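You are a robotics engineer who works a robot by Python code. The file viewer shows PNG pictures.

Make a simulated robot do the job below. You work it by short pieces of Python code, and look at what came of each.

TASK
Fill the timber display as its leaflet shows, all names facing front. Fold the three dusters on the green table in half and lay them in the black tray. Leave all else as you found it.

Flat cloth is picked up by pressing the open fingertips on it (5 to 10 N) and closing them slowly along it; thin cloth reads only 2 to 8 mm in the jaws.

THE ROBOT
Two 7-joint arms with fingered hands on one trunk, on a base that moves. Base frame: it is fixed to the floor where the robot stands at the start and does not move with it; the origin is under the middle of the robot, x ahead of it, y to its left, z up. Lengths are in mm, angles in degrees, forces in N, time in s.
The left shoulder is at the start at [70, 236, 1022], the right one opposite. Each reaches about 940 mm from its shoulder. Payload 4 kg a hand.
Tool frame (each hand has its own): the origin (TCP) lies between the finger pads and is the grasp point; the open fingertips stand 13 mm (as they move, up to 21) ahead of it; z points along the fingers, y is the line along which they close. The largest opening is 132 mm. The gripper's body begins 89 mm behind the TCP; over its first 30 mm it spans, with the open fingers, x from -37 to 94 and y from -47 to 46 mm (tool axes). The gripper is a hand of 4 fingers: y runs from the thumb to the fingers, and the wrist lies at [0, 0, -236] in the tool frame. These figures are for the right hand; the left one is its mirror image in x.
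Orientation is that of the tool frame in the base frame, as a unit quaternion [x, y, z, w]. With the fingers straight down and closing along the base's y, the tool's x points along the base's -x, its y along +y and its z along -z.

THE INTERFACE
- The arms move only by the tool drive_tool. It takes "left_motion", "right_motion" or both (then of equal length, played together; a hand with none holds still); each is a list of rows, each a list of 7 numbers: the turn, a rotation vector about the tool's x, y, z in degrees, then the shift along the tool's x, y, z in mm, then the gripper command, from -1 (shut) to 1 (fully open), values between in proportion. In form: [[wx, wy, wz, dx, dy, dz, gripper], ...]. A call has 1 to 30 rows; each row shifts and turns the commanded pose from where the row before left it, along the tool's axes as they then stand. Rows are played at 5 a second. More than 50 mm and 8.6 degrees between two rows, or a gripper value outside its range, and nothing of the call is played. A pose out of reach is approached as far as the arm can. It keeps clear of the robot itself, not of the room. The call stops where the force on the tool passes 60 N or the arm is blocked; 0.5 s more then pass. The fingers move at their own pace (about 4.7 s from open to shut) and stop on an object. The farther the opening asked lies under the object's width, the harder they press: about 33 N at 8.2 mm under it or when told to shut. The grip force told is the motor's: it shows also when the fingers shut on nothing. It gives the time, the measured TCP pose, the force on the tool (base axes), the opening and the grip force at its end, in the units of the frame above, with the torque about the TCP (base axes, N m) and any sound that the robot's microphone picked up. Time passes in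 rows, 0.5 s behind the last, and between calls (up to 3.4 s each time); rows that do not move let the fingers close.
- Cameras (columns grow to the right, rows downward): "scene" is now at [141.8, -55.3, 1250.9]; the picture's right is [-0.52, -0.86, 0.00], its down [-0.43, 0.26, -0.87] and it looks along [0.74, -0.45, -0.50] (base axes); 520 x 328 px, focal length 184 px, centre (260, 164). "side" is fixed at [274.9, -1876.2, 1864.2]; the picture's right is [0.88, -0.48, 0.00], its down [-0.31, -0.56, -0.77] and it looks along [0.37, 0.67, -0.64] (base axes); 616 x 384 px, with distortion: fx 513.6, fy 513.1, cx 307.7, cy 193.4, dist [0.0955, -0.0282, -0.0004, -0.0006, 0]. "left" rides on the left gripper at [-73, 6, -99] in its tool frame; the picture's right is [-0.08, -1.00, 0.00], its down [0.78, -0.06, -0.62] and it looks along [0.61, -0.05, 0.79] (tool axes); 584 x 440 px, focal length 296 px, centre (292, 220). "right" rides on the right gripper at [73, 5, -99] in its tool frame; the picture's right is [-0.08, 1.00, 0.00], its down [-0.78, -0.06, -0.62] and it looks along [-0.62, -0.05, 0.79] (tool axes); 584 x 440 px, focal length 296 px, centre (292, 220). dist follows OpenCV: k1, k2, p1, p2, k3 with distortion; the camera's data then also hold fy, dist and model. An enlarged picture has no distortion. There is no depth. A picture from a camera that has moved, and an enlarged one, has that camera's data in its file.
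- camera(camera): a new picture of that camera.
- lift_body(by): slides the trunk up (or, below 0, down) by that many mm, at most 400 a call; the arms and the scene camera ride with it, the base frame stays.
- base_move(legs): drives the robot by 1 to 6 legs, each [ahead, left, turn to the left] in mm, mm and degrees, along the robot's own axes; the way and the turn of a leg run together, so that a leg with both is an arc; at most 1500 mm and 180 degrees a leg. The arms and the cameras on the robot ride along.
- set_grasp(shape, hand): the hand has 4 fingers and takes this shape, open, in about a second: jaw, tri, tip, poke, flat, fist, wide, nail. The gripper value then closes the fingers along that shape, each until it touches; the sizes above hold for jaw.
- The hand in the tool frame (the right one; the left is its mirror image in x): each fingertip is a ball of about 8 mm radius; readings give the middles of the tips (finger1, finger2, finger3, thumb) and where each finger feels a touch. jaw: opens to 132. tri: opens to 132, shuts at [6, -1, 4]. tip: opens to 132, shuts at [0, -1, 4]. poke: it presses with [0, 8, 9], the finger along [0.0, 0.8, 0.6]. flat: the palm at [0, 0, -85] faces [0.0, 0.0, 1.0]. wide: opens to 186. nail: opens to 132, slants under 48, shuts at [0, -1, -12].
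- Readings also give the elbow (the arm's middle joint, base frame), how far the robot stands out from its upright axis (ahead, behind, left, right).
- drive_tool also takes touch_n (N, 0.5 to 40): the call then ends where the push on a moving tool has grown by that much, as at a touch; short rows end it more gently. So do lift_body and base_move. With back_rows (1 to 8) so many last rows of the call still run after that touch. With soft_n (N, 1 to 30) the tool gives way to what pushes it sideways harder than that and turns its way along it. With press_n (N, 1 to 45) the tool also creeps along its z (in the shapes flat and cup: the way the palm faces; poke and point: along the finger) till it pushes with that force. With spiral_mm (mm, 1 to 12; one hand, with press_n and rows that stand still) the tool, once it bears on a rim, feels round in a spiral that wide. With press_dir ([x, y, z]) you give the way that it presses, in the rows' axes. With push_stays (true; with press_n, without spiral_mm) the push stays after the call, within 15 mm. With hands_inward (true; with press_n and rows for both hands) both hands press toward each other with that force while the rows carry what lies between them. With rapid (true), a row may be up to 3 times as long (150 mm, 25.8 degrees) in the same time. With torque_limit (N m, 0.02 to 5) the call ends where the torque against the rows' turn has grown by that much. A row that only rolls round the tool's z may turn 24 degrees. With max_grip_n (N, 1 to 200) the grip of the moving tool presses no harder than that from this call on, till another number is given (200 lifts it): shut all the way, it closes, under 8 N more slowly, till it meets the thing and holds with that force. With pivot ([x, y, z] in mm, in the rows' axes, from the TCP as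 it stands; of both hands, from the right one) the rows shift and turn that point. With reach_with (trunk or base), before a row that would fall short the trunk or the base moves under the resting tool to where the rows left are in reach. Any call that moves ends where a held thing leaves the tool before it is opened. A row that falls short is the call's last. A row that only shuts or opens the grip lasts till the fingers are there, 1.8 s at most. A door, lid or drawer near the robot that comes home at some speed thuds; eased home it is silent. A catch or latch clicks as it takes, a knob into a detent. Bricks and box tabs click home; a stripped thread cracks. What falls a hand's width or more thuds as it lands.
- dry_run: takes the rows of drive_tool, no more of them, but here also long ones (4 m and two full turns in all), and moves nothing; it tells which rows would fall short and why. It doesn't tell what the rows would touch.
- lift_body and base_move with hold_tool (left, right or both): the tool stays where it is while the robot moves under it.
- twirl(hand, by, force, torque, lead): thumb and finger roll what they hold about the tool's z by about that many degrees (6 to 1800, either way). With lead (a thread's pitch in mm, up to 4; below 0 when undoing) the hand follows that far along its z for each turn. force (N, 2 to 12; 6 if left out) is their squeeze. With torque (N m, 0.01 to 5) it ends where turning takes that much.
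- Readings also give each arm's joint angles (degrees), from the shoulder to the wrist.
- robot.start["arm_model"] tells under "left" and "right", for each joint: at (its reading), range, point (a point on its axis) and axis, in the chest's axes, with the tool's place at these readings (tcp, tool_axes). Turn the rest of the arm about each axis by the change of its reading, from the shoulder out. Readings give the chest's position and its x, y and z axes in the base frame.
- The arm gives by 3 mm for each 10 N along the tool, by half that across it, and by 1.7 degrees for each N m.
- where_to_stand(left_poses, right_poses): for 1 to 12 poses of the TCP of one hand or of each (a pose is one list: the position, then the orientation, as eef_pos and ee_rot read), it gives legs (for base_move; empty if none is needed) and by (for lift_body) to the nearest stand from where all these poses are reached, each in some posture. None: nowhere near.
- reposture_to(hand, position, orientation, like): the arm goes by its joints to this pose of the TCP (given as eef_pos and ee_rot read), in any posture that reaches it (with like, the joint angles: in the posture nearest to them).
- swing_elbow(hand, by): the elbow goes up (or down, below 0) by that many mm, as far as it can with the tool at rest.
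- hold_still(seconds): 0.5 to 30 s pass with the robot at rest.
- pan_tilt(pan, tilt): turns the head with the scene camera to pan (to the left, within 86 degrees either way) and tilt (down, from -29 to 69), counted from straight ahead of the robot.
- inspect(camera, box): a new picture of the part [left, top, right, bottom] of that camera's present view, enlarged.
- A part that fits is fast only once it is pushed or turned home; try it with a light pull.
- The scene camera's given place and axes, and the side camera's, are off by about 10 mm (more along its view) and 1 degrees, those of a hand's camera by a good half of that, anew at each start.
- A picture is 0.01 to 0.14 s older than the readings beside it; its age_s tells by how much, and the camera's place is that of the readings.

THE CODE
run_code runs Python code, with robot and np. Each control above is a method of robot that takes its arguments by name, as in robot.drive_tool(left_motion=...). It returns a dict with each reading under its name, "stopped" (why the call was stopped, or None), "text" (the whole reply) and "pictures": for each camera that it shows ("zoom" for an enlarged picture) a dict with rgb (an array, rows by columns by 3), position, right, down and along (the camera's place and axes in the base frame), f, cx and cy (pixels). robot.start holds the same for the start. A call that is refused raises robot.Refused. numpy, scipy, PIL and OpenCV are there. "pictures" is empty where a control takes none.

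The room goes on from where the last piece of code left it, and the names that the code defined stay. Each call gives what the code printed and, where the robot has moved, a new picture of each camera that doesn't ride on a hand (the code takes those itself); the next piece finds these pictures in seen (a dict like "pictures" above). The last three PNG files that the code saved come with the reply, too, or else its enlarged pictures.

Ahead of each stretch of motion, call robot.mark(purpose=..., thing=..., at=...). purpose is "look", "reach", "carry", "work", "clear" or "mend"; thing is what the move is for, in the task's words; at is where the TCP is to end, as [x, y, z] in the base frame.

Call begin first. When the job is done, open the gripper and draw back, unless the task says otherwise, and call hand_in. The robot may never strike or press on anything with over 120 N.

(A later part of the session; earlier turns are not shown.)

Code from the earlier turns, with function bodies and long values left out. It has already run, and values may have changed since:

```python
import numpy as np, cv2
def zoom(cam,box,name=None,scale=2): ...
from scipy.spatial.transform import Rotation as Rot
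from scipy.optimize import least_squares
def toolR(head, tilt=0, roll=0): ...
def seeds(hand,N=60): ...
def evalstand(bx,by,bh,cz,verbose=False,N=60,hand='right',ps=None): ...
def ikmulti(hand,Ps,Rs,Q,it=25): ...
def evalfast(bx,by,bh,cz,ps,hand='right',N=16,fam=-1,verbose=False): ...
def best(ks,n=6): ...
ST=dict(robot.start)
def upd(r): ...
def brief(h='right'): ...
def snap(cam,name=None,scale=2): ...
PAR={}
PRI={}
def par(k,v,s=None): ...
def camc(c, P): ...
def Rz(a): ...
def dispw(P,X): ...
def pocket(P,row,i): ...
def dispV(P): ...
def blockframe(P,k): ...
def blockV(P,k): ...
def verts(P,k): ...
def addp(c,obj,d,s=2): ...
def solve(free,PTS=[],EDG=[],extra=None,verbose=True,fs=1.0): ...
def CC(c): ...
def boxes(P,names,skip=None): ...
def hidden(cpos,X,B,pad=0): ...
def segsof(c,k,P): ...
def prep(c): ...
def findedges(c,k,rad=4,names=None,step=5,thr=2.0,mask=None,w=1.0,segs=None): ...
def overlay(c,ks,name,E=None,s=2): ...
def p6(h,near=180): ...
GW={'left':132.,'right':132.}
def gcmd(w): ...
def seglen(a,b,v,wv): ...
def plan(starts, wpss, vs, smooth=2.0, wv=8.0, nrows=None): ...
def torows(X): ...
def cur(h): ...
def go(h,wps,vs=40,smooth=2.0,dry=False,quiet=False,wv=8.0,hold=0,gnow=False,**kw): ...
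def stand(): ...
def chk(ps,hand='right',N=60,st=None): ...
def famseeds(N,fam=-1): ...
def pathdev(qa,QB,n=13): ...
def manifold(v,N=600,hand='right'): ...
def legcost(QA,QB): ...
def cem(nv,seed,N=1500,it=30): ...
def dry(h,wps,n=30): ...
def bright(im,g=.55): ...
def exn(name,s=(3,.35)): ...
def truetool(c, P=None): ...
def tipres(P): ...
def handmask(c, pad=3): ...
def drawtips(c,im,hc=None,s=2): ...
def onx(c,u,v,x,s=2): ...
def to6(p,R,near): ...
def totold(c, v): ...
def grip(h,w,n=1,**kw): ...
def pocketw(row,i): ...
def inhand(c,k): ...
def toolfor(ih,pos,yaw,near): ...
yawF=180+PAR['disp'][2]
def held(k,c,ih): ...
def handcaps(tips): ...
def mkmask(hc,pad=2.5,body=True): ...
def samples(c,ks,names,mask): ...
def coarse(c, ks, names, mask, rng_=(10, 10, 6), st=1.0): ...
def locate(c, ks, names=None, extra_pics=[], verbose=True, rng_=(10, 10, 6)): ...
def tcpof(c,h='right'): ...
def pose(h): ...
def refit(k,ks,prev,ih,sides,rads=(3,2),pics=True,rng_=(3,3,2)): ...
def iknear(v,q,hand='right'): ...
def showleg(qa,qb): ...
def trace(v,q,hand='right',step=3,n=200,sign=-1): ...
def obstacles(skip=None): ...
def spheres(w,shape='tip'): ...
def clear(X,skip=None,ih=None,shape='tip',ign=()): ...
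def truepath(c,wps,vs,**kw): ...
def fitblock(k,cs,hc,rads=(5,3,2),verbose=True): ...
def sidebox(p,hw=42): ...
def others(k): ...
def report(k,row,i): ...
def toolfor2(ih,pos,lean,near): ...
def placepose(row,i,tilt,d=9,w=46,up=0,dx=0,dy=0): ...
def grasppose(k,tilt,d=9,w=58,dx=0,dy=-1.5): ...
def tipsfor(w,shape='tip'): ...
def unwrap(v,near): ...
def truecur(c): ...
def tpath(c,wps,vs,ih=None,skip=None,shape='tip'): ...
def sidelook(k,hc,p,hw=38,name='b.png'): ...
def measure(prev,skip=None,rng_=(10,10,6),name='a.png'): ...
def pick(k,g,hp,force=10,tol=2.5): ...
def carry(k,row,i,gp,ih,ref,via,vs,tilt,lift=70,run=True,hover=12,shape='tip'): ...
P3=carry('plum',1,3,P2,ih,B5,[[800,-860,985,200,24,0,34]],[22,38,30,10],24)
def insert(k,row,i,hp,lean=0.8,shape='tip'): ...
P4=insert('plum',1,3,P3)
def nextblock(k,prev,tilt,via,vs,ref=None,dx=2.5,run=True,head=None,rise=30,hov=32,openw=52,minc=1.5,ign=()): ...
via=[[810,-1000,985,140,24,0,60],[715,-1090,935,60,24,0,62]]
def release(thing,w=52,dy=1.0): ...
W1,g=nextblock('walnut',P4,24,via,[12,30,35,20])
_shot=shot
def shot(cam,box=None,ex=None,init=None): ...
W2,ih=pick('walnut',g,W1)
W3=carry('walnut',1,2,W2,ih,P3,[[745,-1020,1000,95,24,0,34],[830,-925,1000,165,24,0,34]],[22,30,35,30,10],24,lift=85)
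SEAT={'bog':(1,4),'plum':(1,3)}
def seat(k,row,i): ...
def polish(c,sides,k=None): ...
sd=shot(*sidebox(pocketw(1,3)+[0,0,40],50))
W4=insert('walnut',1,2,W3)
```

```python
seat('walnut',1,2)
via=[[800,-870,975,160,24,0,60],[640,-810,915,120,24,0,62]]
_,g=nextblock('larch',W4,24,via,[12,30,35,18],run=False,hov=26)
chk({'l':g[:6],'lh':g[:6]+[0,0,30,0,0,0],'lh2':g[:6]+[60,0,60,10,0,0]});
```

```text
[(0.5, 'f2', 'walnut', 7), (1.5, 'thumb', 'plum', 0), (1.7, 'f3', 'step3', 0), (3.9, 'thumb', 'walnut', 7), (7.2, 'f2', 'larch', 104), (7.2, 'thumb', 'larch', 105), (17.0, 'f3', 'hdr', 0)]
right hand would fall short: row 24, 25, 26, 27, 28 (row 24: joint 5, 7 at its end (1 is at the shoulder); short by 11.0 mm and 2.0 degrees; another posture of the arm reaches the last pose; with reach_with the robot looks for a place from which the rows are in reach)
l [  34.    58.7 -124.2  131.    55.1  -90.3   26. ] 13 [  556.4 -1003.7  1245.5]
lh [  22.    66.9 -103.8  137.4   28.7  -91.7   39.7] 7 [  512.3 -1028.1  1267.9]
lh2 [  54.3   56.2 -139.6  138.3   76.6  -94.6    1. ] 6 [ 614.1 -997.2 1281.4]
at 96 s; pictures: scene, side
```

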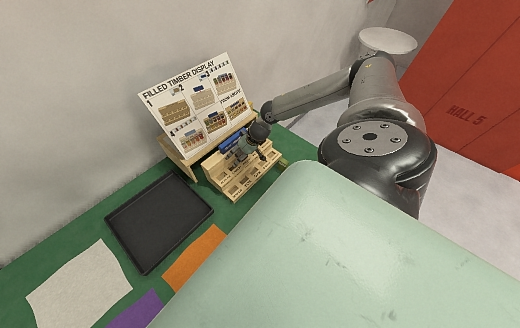

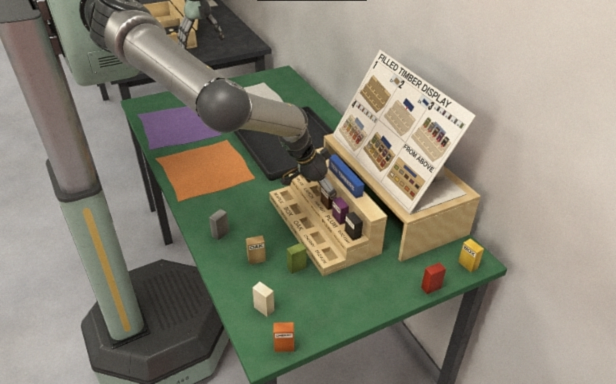

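```python
def P_(v):return (np.array(v[:3],float),toolR(*v[3:6]))
def evalbest(st,ps,N=40,hand='right',verbose=False):
    bx,by,bh,cz=st;Rb_=Rz(bh);o_=np.array([bx,by,cz])
    Ps=np.repeat([Rb_.T@(p-o_) for p,R in ps.values()],N,0);Rs=np.repeat([Rb_.T@R for p,R in ps.values()],N,0)
    Q,ok,mg,el=ikmulti(hand,Ps,Rs,famseeds(len(Ps),-1))
    ok&=(Q[:,2]<-20)&(Q[:,0]>-10)&(np.abs(Q[:,5])<65)
    M=np.where(ok,mg,-1).reshape(-1,N)
    if verbose:
        for j,k in enumerate(ps):i=j*N+M[j].argmax();print(k,Q[i].round(),round(M[j].max()))
    return M.max(1)
gl=grasppose('larch',24,dx=2.5);gp=grasppose('poplar',24,dx=2.5);gm=grasppose('maple',0)
ps={'larch':P_(gl),'larch+':P_(gl+[20,0,50,0,0,0,0]),'larch16':P_(grasppose('larch',16)),'poplar':P_(gp),'poplar+':P_(gp+[0,0,90,0,0,0,0]),'u1':P_(placepose(1,1,24)),'u0':P_(placepose(1,0,24,up=40)),
'cherry':P_(grasppose('cherry',0)),'oak':P_(grasppose('oak',0)),'maple':P_(gm),'maple+':P_(gm+[0,0,90,0,0,0,0]),'l0':P_(placepose(0,0,0,up=40)),'l4':P_(placepose(0,4,0))}
print(list(ps))
for st in [(387,-486,0,1422),(387,-486,0,1460),(387,-400,0,1422),(387,-330,0,1422),(300,-486,0,1422),(300,-400,0,1422),(300,-330,0,1422),(250,-420,0,1422),(387,-400,-15,1422),(387,-486,-25,1422),(320,-400,-15,1422)]:print(st,evalbest(st,ps).round())
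```

```text
['larch', 'larch+', 'larch16', 'poplar', 'poplar+', 'u1', 'u0', 'cherry', 'oak', 'maple', 'maple+', 'l0', 'l4']
(387, -486, 0, 1422) [ 0. -1. 13. 27. 12. 34. 27. 54. 29. 18. 23. 25. 32.]
(387, -486, 0, 1460) [-1.  1. 19. 32. 19. 39. 32. 55. 35. 15. 24. 27. 36.]
(387, -400, 0, 1422) [-1.  7. 14. 34. 19. 40. 31. 34. 40. 24. 31. 25. 33.]
(387, -330, 0, 1422) [17. 11. 19. 39. 25. 48. 36. -1. 46. 32. 34. 27. 31.]
(300, -486, 0, 1422) [ 7.  3. 19. 25. 15. 42. 35. 41. 35. 15. 19. 26. 30.]
(300, -400, 0, 1422) [21. 14. 22. 30. 20. 45. 37. 14. 37. 28. 26. 26. 24.]
(300, -330, 0, 1422) [24. 19. 27. 35. 24. 47. 41. -1. 38. 35. 25. 27. -1.]
(250, -420, 0, 1422) [19. 14. 27. 28. 20. 44. 37. 12. 34. 27. 22. 26.  0.]
(387, -400, -15, 1422) [17. 10. 20. 29. 19. 41. 38. 18. 33. 32. 23. 26. 28.]
(387, -486, -25, 1422) [ 6.  6. 15. 22. 17. 40. 35. 31. 30. 24. 17. 25. 27.]
(320, -400, -15, 1422) [18. 14. 25. 28. 20. 42. 37. -1. 32. 30. 22. 26. -1.]
at 96 s; pictures: none, as the robot has not moved
```

```python
release('WALNUT block')
c=cur('right');go('right',[c+[-6,0,32,0,0,0,0]],12,smooth=1.5)
robot.mark(purpose='reach',thing='LARCH block',at=[round(x) for x in g[:3]])
r=upd(robot.base_move(legs=[[-75,92,0]]));print(r['stopped'],ST['robot x, y, heading'],stand(),cur('right'))
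bx,by,bh,cz=stand();o=np.array([bx,by,cz]);Rb=Rz(bh)
L_1=measure(W4,rng_=(14,14,8));polish(L_1,[shot(*sidebox(pocketw(1,3)+[0,0,40],50))])
gl=grasppose('larch',24,w=62,dx=2.5)
wps=[[660,-800,925,130,24,0,62],gl+[0,0,26,0,0,0,0]];print(tpath(L_1,wps+[gl],[35,20,10])[:5]);dry('right',[totold(L_1,w) for w in wps+[gl,gl+[15,0,50,0,0,0,0],[760,-830,975,160,24,0,34]]]);
```

```text
open 51.3 [-0.2, -0.1, 0.0] [[22.1, 99.2, -9.8], [0.2, 32.6, 4.7], [-23.6, 101.1, -9.8], [0.3, -34.8, 4.7]] None
right t 99.0 rows 5 stop: None | at [ 869.2 -899.3  962.3  179.8   25.2    0.5] err [-0.7  0.1 -0.3  0.   0.   0. ] F [-0.1, -0.2, 0.0] w 51.3 gf 0.1 q [ 67.  80. -99. 114. -38. -27.  21.]
None [309.9, -397.0, 0.5] (np.float64(309.3), np.float64(-394.4), np.float64(0.5328353881817092), np.float64(1421.9)) [ 794.4 -805.5  963.7  180.    25.3    0.6   52. ]
n 317 rms 0.39 med 0.22
coarse [ 0. -1.  0.] 7.9 3.3 ex [-5.11, 5.44, 2.73, 0.69, 0.91, -0.77] tool off [ 5.  -7.6  4.8]
n 424 rms 0.35 med 0.21
bog off [  0.7  -1.1 -16.3] yaw 0.6 tilt [ 0. -0.]
plum off [ -0.7  -1.1 -16.3] yaw -0.3 tilt [ 0.  -0.1]
walnut off [  0.   -0.5 -16.3] yaw 0.1 tilt [ 0.  -0.1]
[(7.2, 'f2', 'larch', 78), (7.2, 'thumb', 'larch', 79)]
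every row is in reach
at 101 s; pictures: scene, side, a.png
```

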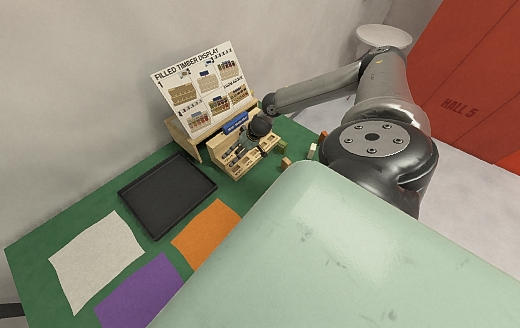

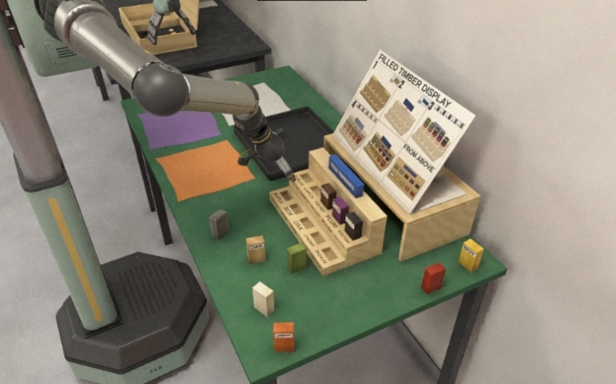

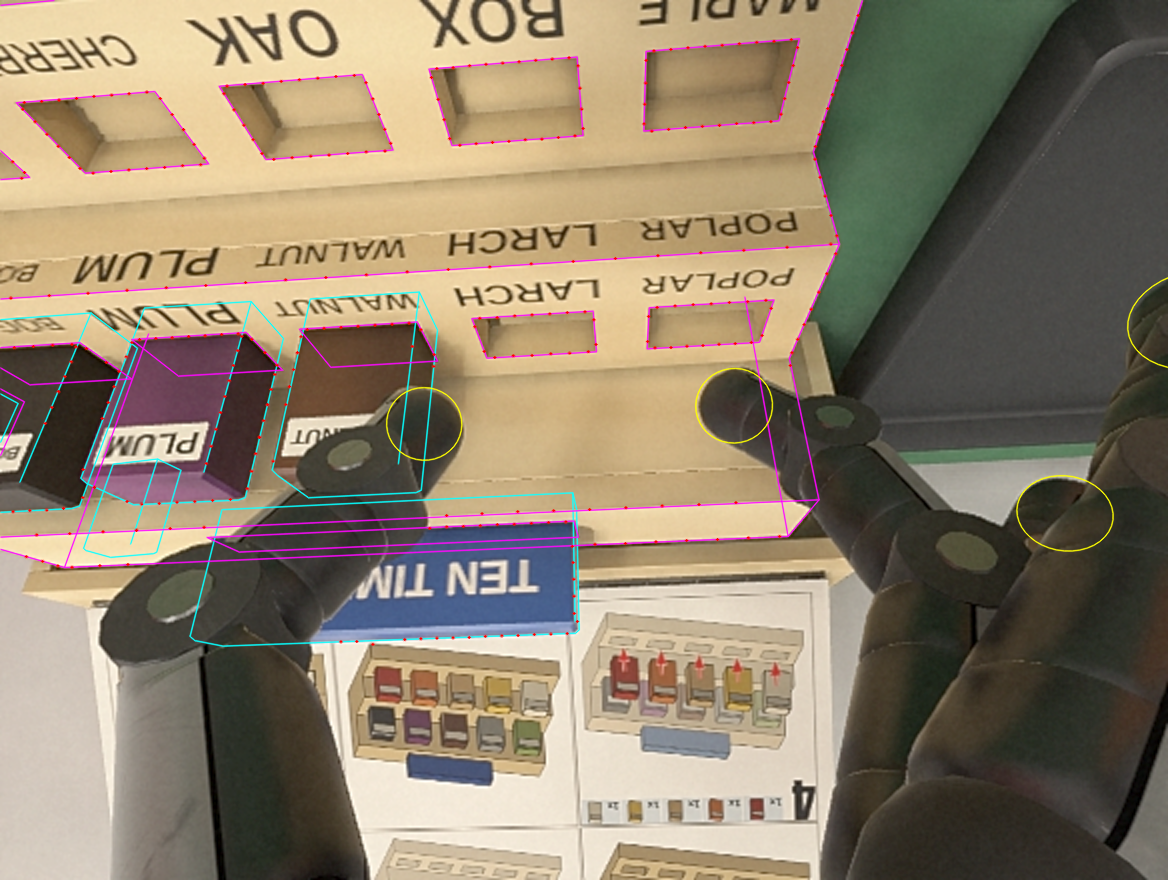

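```python
go('right',[totold(L_1,w) for w in wps],[35,20],wv=8.4)
L_2=measure(L_1,rng_=(12,12,8));print('err',to6(*truetool(L_2),gl[3])-wps[-1][:6])
```

```text
right t 104.2 rows 12 stop: None | at [ 580.  -789.6  895.6  117.    24.     0.9] err [ 1.4 -1.4 -1.1  0.1  0.1  0. ] F [-0.3, 0.3, -0.1] w 60.9 gf 0.0 q [  51.   68. -104.  127.  -73.  -61.  127.]
n 190 rms 0.63 med 0.26
coarse [-1. -4.  0.] 7.1 4.3 ex [2.62, 3.29, 5.94, 0.55, 0.08, -1.79] tool off [ 5.1 -5.8  1.2]
err [ 1.8  0.5 -4.7 -0.   0.6 -0.8]
at 104 s; pictures: scene, side, a.png
```

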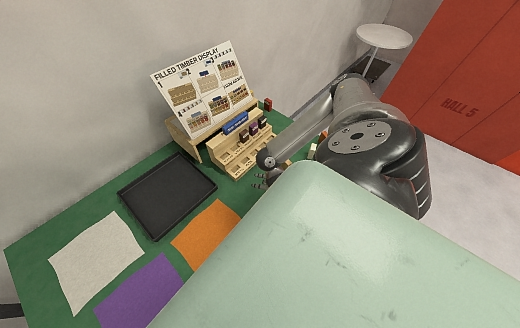

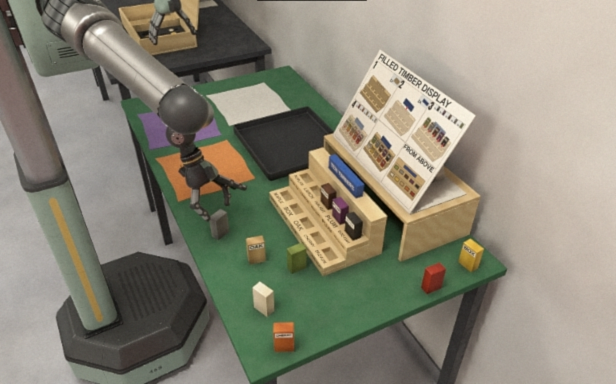

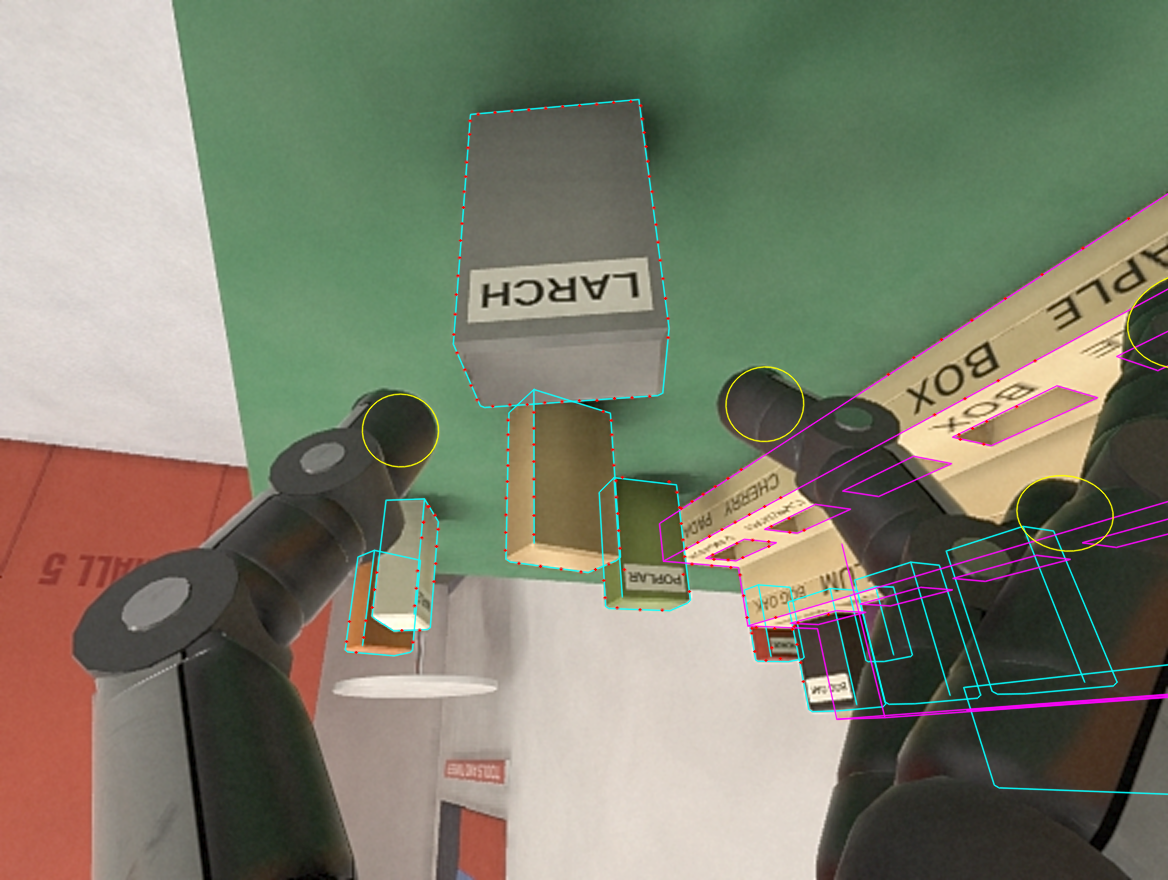

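```python
L_3,ih=pick('larch',gl,L_2)
L_4=carry('larch',1,1,L_3,ih,W3,[[760,-825,975,162,24,0,34]],[16,32,30,10],24,lift=30)
```

```text
right t 105.3 rows 4 stop: None | at [ 578.9 -790.4  874.6  117.    23.3    1.7] err [ 0.6 -0.3  0.3  0.  -0.   0.1] F [-0.4, 0.5, 0.5] w 61.2 gf 0.1 q [  49.   67. -104.  124.  -67.  -61.  121.]
n 179 rms 0.58 med 0.31
coarse [0. 0. 0.] 7.5 5.7 ex [2.44, 3.44, 6.36, 0.58, 0.06, -1.75] tool off [ 5.2 -6.4  1.1]
grasp err [ 0.6 -0.8  0.2  0.1  0.   0.1]
right t 107.0 stop None w 41.8 gf 10.1 F [-0.6, 0.4, 0.4] tips [[22.8, 88.7, -0.5], [1.0, 27.7, 5.1], [-23.0, 85.5, 0.5], [-1.1, -29.6, 3.2]] [('right_touch', [None, [0.0, 22.8, 5.7], None, [-0.2, -23.4, 3.2]])]
n 51 rms 0.30 med 0.14
in hand [27.4 -1.5 68.1] [ 583.5 -799.9  802.3  115.1    0.1    0. ]
[(12.4, 'load', 'step2', 90), (15.3, 'load', 'step3', 90), (17.2, 'f3', 'step3', 90), (18.1, 'thumb', 'walnut', 90), (24.4, 'f2', 'step3', 90), (24.5, 'load', 'walnut', 79)]
every row is in reach
right t 111.2 rows 16 stop: None | at [ 878.9 -829.3  959.1  179.8   23.3    0.2] err [-1.1  0.  -0.5 -0.2 -0.1 -0.1] F [-0.3, -0.1, -0.6] w 41.5 gf 10.1 q [ 68.  70. -93.  95. -44. -19.  19.]
   right_touch [None, [0.6, 23.4, 5.0], None, [0.3, -23.5, 2.7]]
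[[23.2, 77.8, 4.0], [1.0, 27.7, 5.1], [-22.3, 78.2, 3.8], [-1.1, -29.6, 3.2]]
n 227 rms 0.59 med 0.29
coarse [0. 1. 0.] 7.5 3.1 ex [-5.63, 5.54, 2.12, 0.72, 0.89, -0.88] tool off [ 4.7 -8.1  5. ]
n 82 rms 0.42 med 0.27
larch off [-2.   0.6 12. ] yaw 0.1 tilt [0.3 0.7]
at 111 s; pictures: scene, side, a.png, b.png
```

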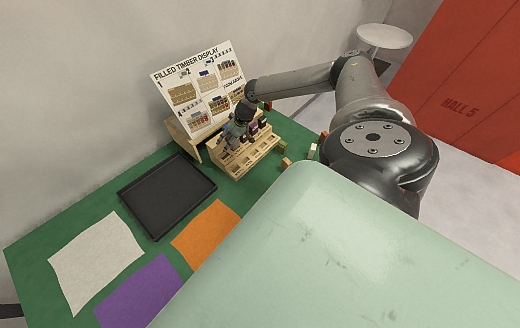

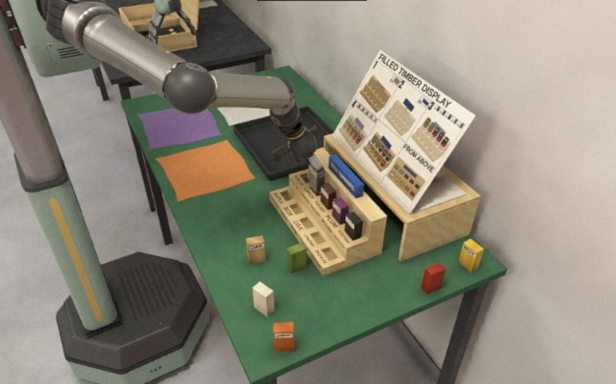

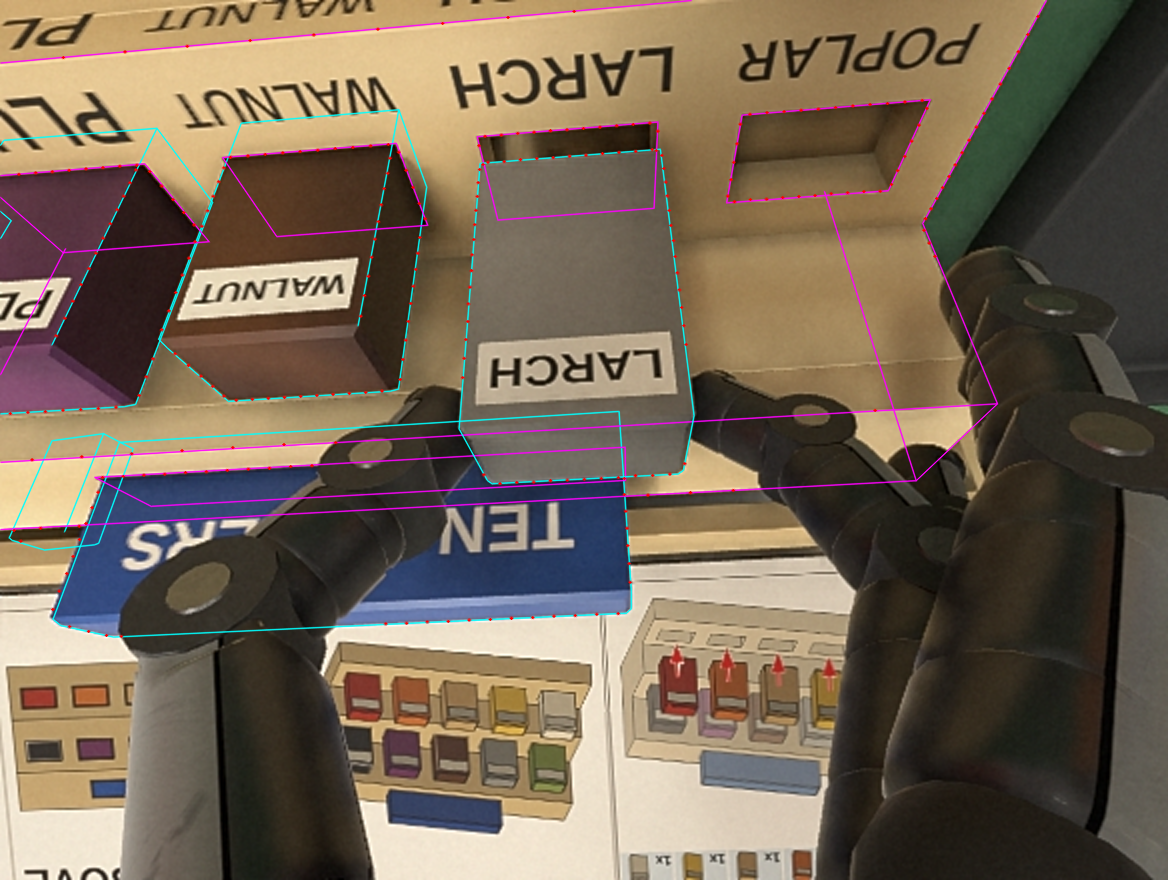

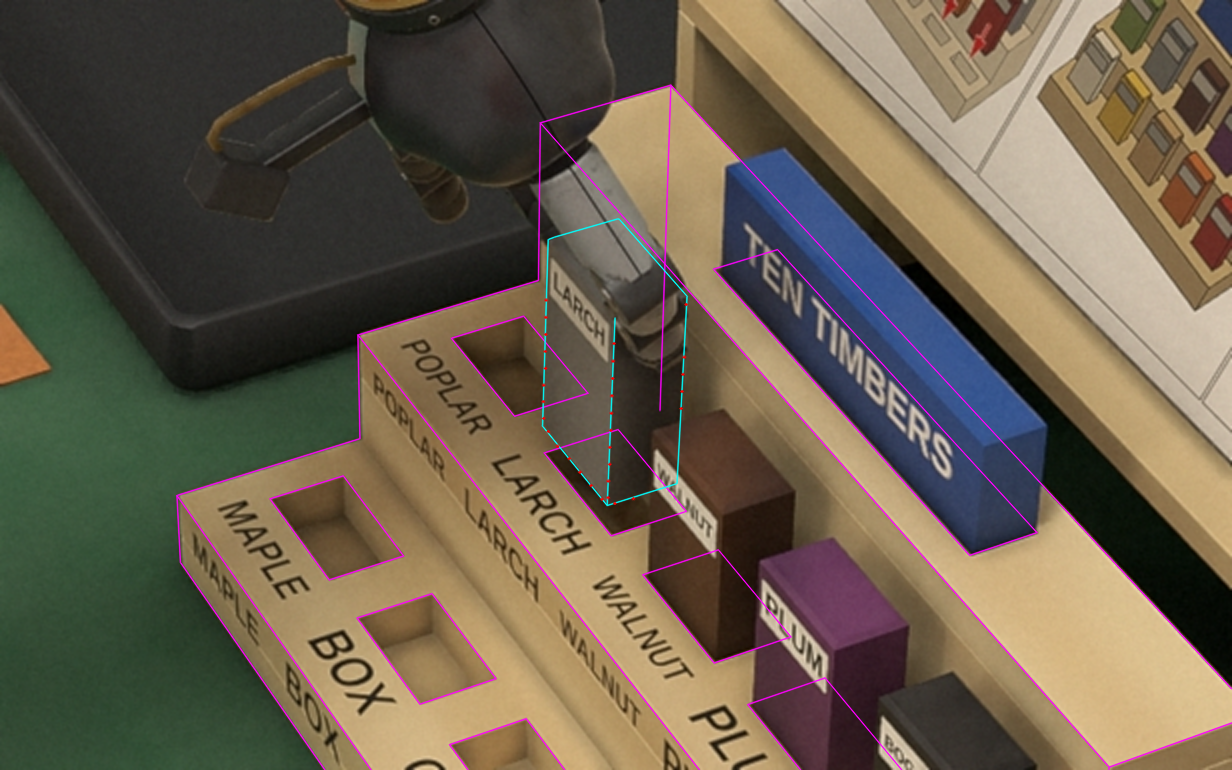

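```python
L_5=insert('larch',1,1,L_4,lean=1.2)
if PAR['larch'][2]-pocketw(1,1)[2]<-14.5:
    seat('larch',1,1)
    via=[[790,-870,985,155,20,0,60],[715,-1000,935,98,14,0,62]]
    _,g=nextblock('poplar',L_5,14,via,[12,30,35,18],run=False,hov=30,dx=1)
```

```text
right t 112.4 rows 4 stop: None | at [ 880.1 -829.5  950.8  179.8   24.     0.2] err [ 0.2  0.1  0.3 -0.  -0.1 -0.2] F [-0.6, 0.1, -0.3] w 41.5 gf 9.4 q [ 67.  70. -93.  95. -42. -19.  18.]
   right_touch [None, [0.3, 22.7, 5.3], None, [-0.8, -23.0, 2.5]]
n 230 rms 0.61 med 0.29
coarse [0. 0. 0.] 7.8 4.6 ex [-5.85, 5.73, 2.33, 0.69, 0.87, -0.85] tool off [ 4.8 -8.3  5.1]
n 81 rms 0.52 med 0.24
larch off [0.2 0.2 3.9] yaw 0.2 tilt [0.2 0.1]
[(2.5, 'f3', 'step3', 0), (4.5, 'thumb', 'walnut', 0), (23.2, 'f2', 'step3', 0), (23.8, 'thumb', 'step3', 0)]
right t 114.9 rows 8 stop: stopped in row 8 (right hand): the force on the tool changed by as much as was asked; the commanded pose now lies on the row's line, as far along as the tool got | at [ 878.4 -829.8  930.7  180.    25.3    0.7] err [ 0.1 -0.4  1.9  0.3  0.   0.2] F [-0.2, -0.6, 1.0] w 41.5 gf 9.9 q [ 66.  69. -97.  94. -36. -20.  17.]
   right_touch [None, [0.5, 23.5, 5.7], None, [-0.3, -23.1, 2.9]]
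down 16.2 below the rim
n 239 rms 0.70 med 0.33
coarse [0. 0. 0.] 7.7 4.5 ex [-6.01, 5.57, 2.76, 0.69, 0.87, -0.8] tool off [ 5.  -8.4  4.9]
n 47 rms 0.61 med 0.22
larch off [  0.1  -0.7 -16. ] yaw 0.4 tilt [-0.1 -1.1]
[(0.8, 'f2', 'larch', 5), (1.6, 'thumb', 'walnut', 0), (2.5, 'f3', 'step3', 0), (3.6, 'thumb', 'larch', 6), (7.2, 'f2', 'poplar', 105), (7.2, 'thumb', 'poplar', 106), (11.9, 'f1', 'step2', 117)]
every row is in reach
at 115 s; pictures: scene, side, a.png, b.png
```

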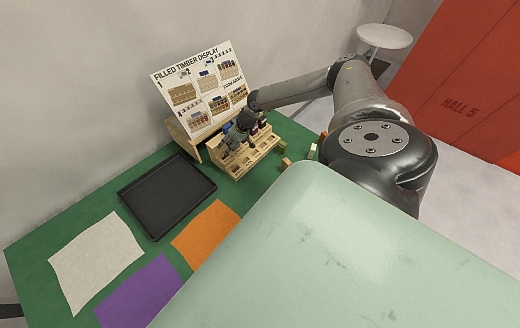

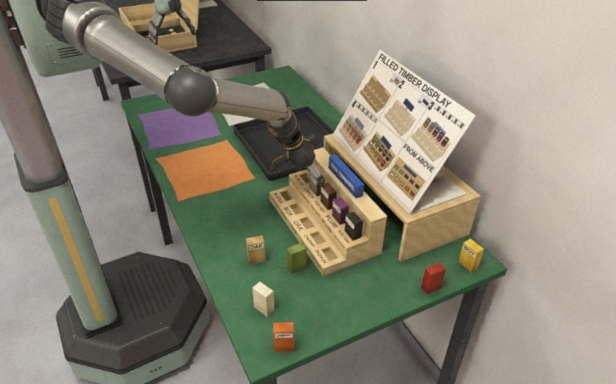

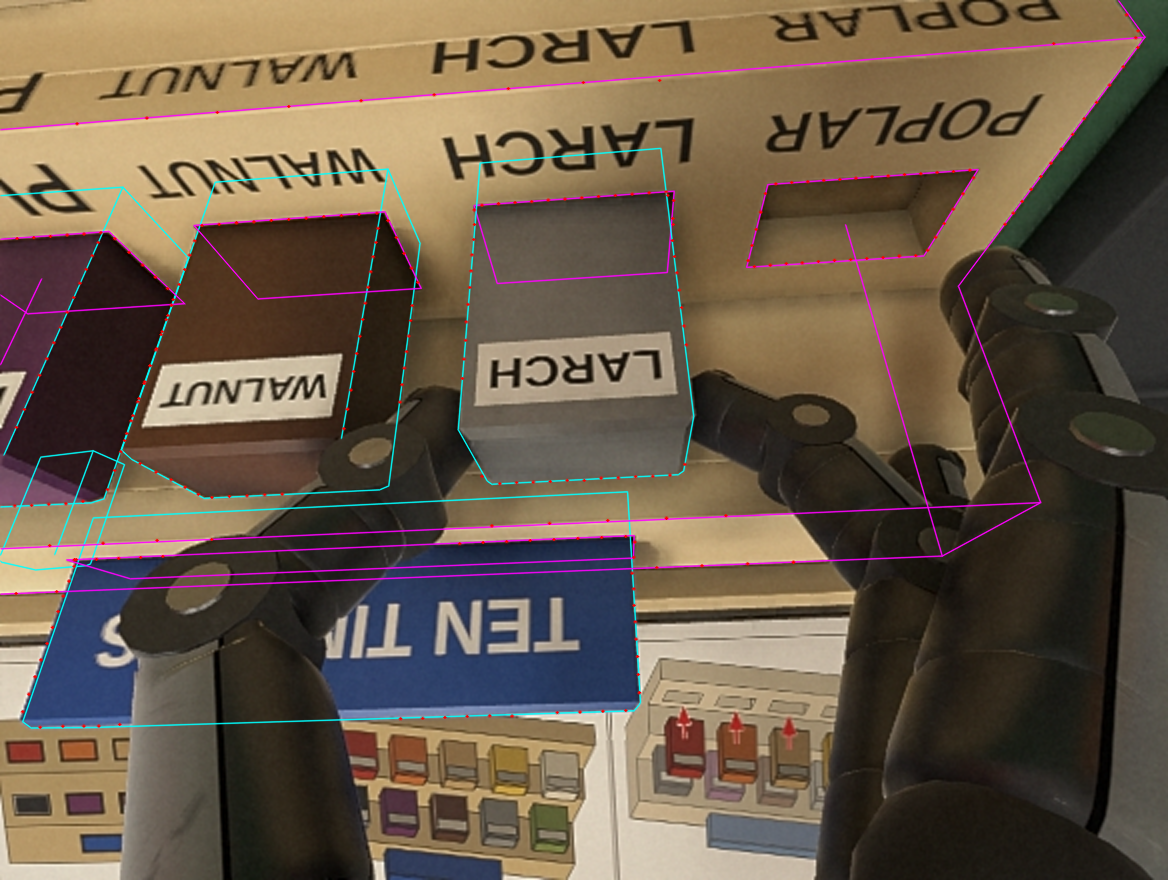

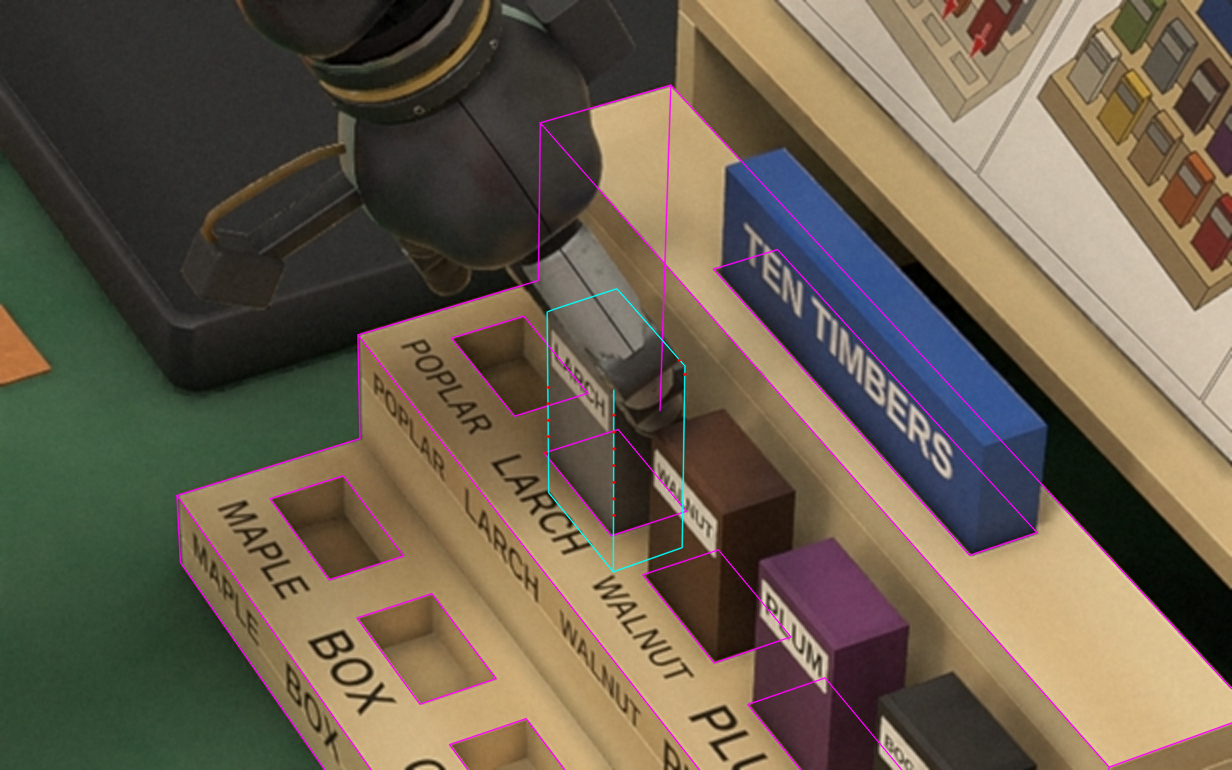

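```python
release('LARCH block')
O1,g=nextblock('poplar',L_5,14,via,[12,30,35,18],hov=30,dx=1)
```

```text
open 51.9 [-0.3, -0.1, -0.1] [[21.9, 100.1, -10.2], [-0.3, 34.0, 4.7], [-22.8, 99.6, -9.7], [-0.2, -34.8, 3.2]] None
[(2.1, 'thumb', 'larch', 4), (2.3, 'f2', 'larch', 3), (2.7, 'thumb', 'walnut', 0), (3.4, 'f3', 'step3', 0), (7.2, 'f2', 'poplar', 105), (7.2, 'thumb', 'poplar', 106), (11.9, 'f1', 'step2', 117)]
every row is in reach
right t 120.6 rows 17 stop: None | at [  717.3 -1014.9   900.5    92.3    14.4     0.6] err [ 1.   0.1 -0.3 -0.1  0.2 -0.1] F [-0.4, -0.3, -0.2] w 61.5 gf 0.1 q [ 62.  76. -96.  82. -58. -17.  94.]
n 169 rms 0.29 med 0.14
coarse [0. 0. 0.] 7.3 2.6 ex [3.49, 7.63, 4.16, 0.32, -0.11, -1.88] tool off [ 3.4 -8.5  4.1]
err [-0.6 -0.  -1.2 -0.2  0.8 -1. ]
at 121 s; pictures: scene, side, a.png
```

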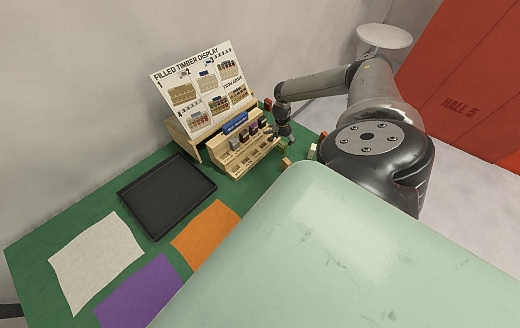

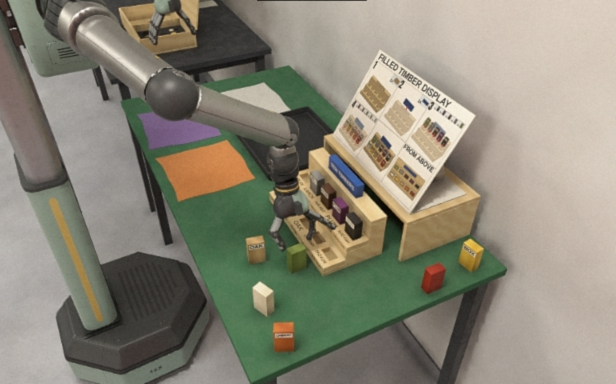

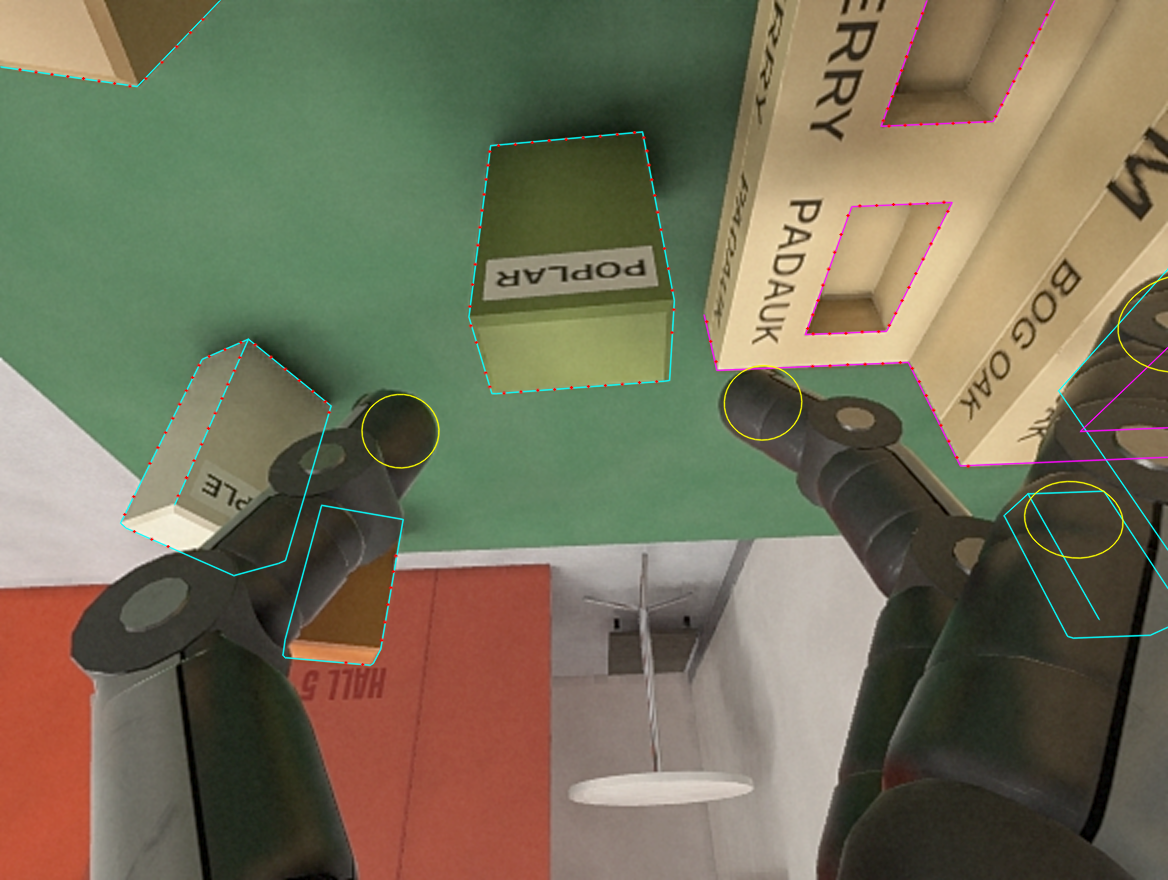

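```python
O2,ih=pick('poplar',g,O1)
O3=carry('poplar',1,0,O2,ih,L_4,[[800,-810,985,160,14,0,34]],[20,35,30,10],14,lift=65)
```

```text
right t 121.9 rows 5 stop: None | at [  717.6 -1014.1   871.4    92.4    13.6     1.4] err [-0.3  0.7 -0.2 -0.1  0.  -0.2] F [-0.1, 0.0, -0.2] w 61.5 gf 0.1 q [ 59.  73. -96.  78. -55. -15.  93.]
n 172 rms 0.40 med 0.20
coarse [0. 0. 0.] 7.6 3.8 ex [3.64, 7.86, 4.03, 0.36, -0.17, -1.86] tool off [ 3.8 -8.7  4.2]
grasp err [ 0.   0.6 -0.1 -0.1  0.1 -0.2]
right t 123.6 stop None w 41.8 gf 10.4 F [0.0, 0.2, -0.2] tips [[22.9, 84.7, 1.4], [-0.4, 28.0, 5.6], [-22.6, 87.3, 0.5], [-0.3, -30.6, 3.2]] [('right_touch', [None, [0.3, 23.7, 5.2], None, [-0.3, -23.1, 2.8]])]
n 45 rms 0.20 med 0.11
in hand [16.1 -1.8 71.9] [  719.9 -1024.8   802.4    91.      0.1     0.2]
[(11.3, 'load', 'larch', 72), (12.2, 'load', 'step2', 90), (15.2, 'load', 'step3', 90), (17.8, 'thumb', 'larch', 90), (24.0, 'f2', 'step3', 90), (25.0, 'thumb', 'step3', 90)]
every row is in reach
right t 127.8 rows 19 stop: None | at [ 883.9 -759.3  959.4  179.5   13.2    0.4] err [ 0.  -0.7  0.3 -0.  -0.1  0.1] F [-0.3, -0.2, -0.5] w 41.8 gf 9.9 q [ 74.  58. -94.  91. -61. -16.  31.]
   right_touch [None, [-0.2, 23.2, 4.7], None, [-0.4, -23.0, 2.4]]
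[[23.0, 83.7, 2.4], [-0.4, 28.0, 5.6], [-23.0, 80.5, 3.8], [-0.3, -30.6, 3.2]]
n 174 rms 0.79 med 0.38
coarse [ 0. -3.  0.] 7.8 3.1 ex [-3.82, 6.44, 2.4, 0.4, 0.77, -1.14] tool off [ 5.9 -6.   4.1]
n 76 rms 0.43 med 0.20
poplar off [ 0.8  2.1 11.2] yaw 0.0 tilt [-0.5  0.6]
at 128 s; pictures: scene, side, a.png, b.png
```

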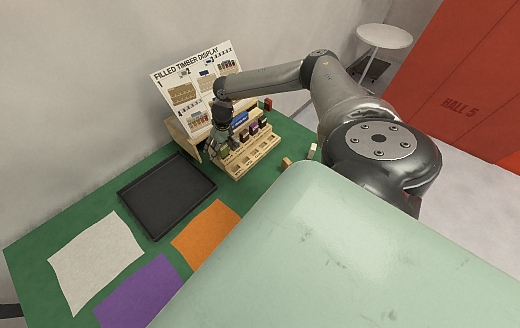

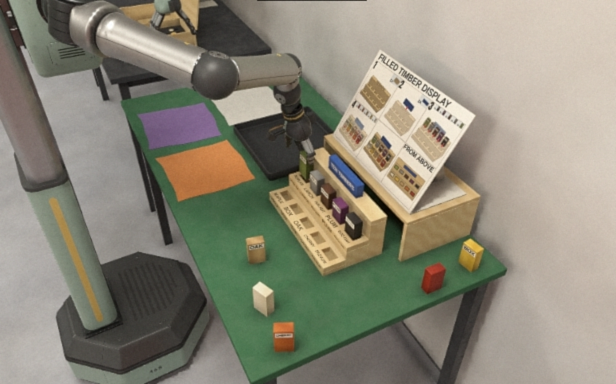

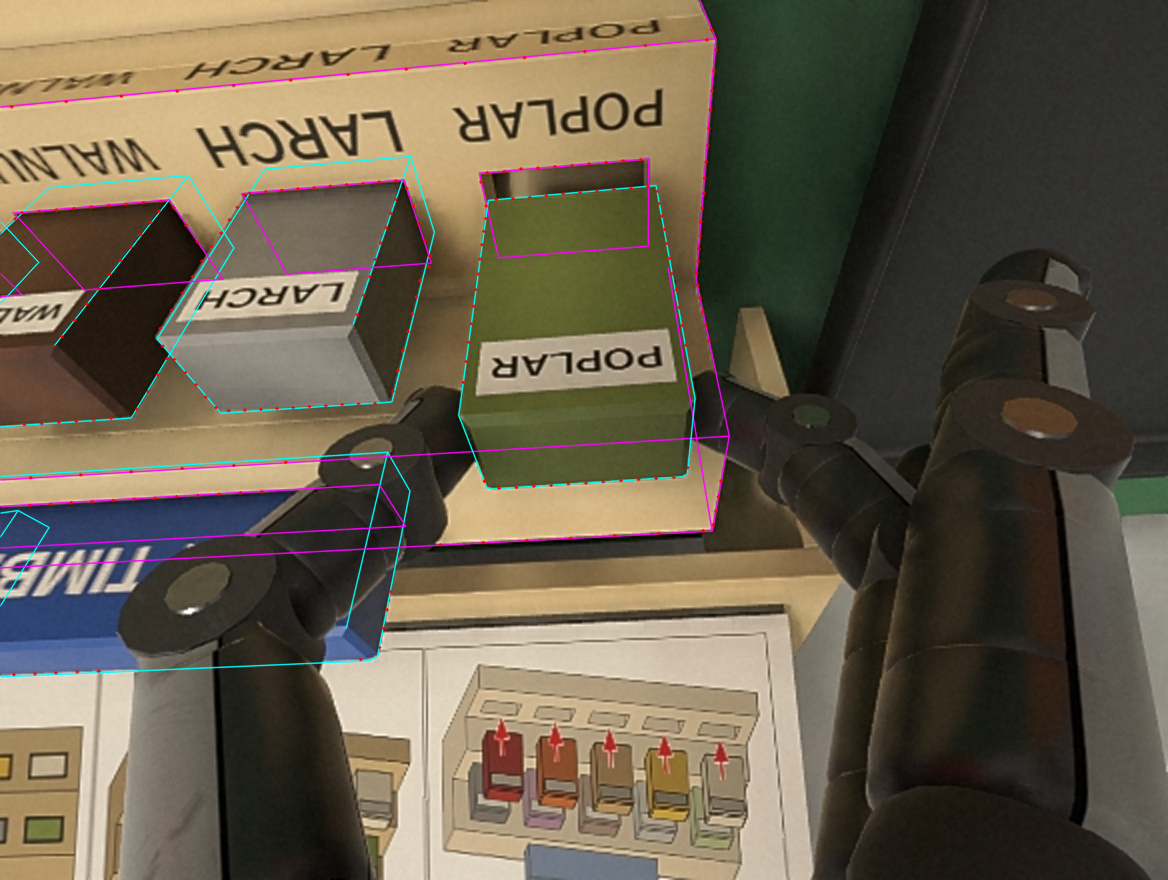

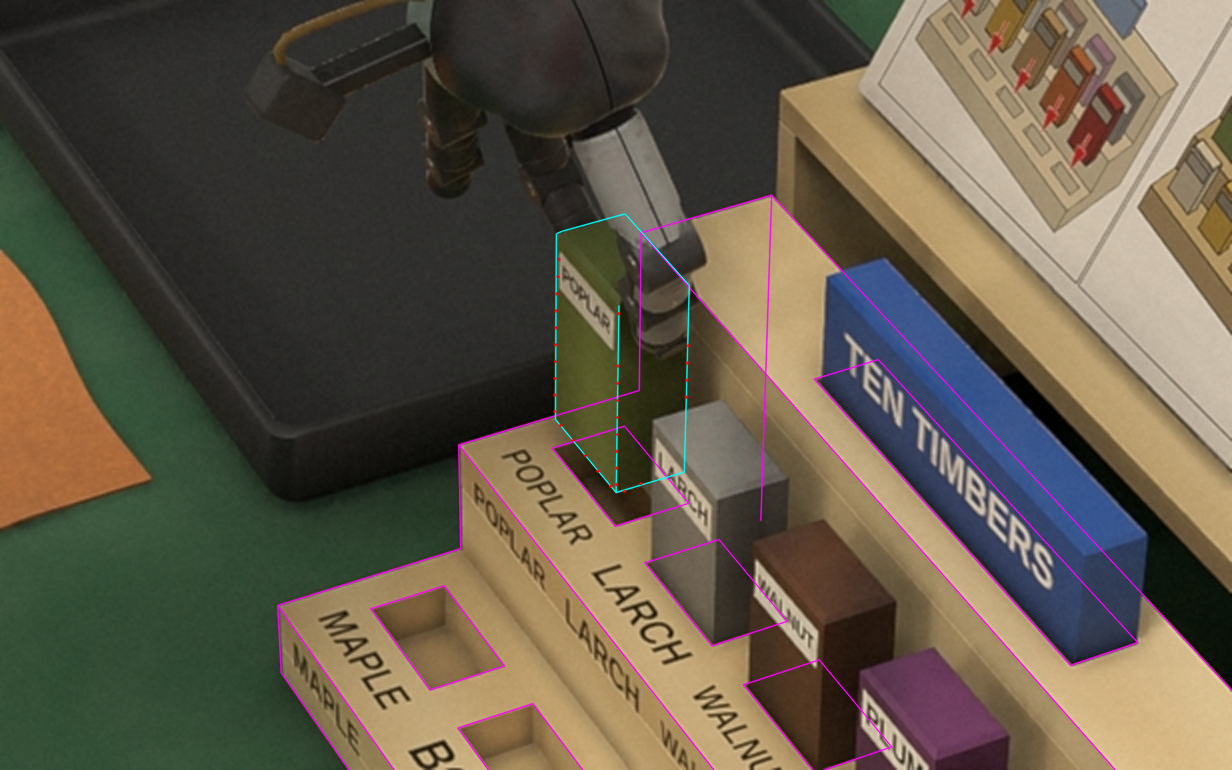

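```python
def fine(c,k,row,i):
    sd=shot(*sidebox(pocketw(row,i)+[0,-20,40],50));polish(c,[sd],k);fitblock(k,[c,sd],c,(3,2));report(k,row,i)
fine(O3,'poplar',1,0)
O4=insert('poplar',1,0,O3,lean=0)
```

```text
n 291 rms 0.43 med 0.24
bog off [  0.2  -1.  -16.1] yaw 0.1 tilt [0. 0.]
plum off [ -0.8  -1.1 -16.1] yaw 0.0 tilt [ 0.  -0.1]
walnut off [ -0.2  -0.8 -16.3] yaw 0.3 tilt [-0. -0.]
larch off [ -0.2  -0.7 -16.2] yaw -1.1 tilt [-0. -0.]
n 70 rms 0.46 med 0.23
poplar off [ 0.7  2.  11.3] yaw 0.2 tilt [-0.5  0.5]
right t 129.1 rows 4 stop: None | at [ 882.4 -761.1  951.2  179.4   13.5    0. ] err [-0.1  0.7 -0.4  0.2 -0.2  0.1] F [-0.2, 0.0, -0.8] w 41.8 gf 10.2 q [ 73.  58. -94.  90. -59. -16.  30.]
   right_touch [None, [0.1, 23.3, 5.4], None, [0.2, -22.7, 2.8]]
n 174 rms 0.33 med 0.19
coarse [0. 0. 0.] 7.9 4.6 ex [-4.21, 5.66, 2.07, 0.62, 0.74, -1.14] tool off [ 5.5 -6.3  4.1]
n 68 rms 0.54 med 0.22
poplar off [-0.5  0.4  2.8] yaw 0.1 tilt [-0.   0.6]
[(4.5, 'thumb', 'larch', 0), (21.4, 'f2', 'step3', 0), (22.1, 'thumb', 'step3', 0)]
right t 131.0 rows 8 stop: None | at [ 882.4 -761.5  931.7  179.3   13.9   -0.4] err [ 0.1  0.   1.3  0.  -0.2 -0.4] F [-0.4, -0.1, 1.7] w 41.8 gf 10.2 q [ 70.  57. -95.  89. -56. -17.  28.]
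   right_touch [None, [0.0, 22.6, 5.4], None, [-0.2, -22.5, 2.9]]
down 16.8 below the rim
n 175 rms 0.39 med 0.22
coarse [0. 1. 0.] 7.8 4.3 ex [-4.66, 5.93, 2.09, 0.56, 0.73, -1.17] tool off [ 5.5 -6.8  4.2]
n 39 rms 0.71 med 0.29
poplar off [ -0.   -0.1 -16.3] yaw 0.1 tilt [0.1 0. ]
at 131 s; pictures: scene, side, a.png, b.png
```

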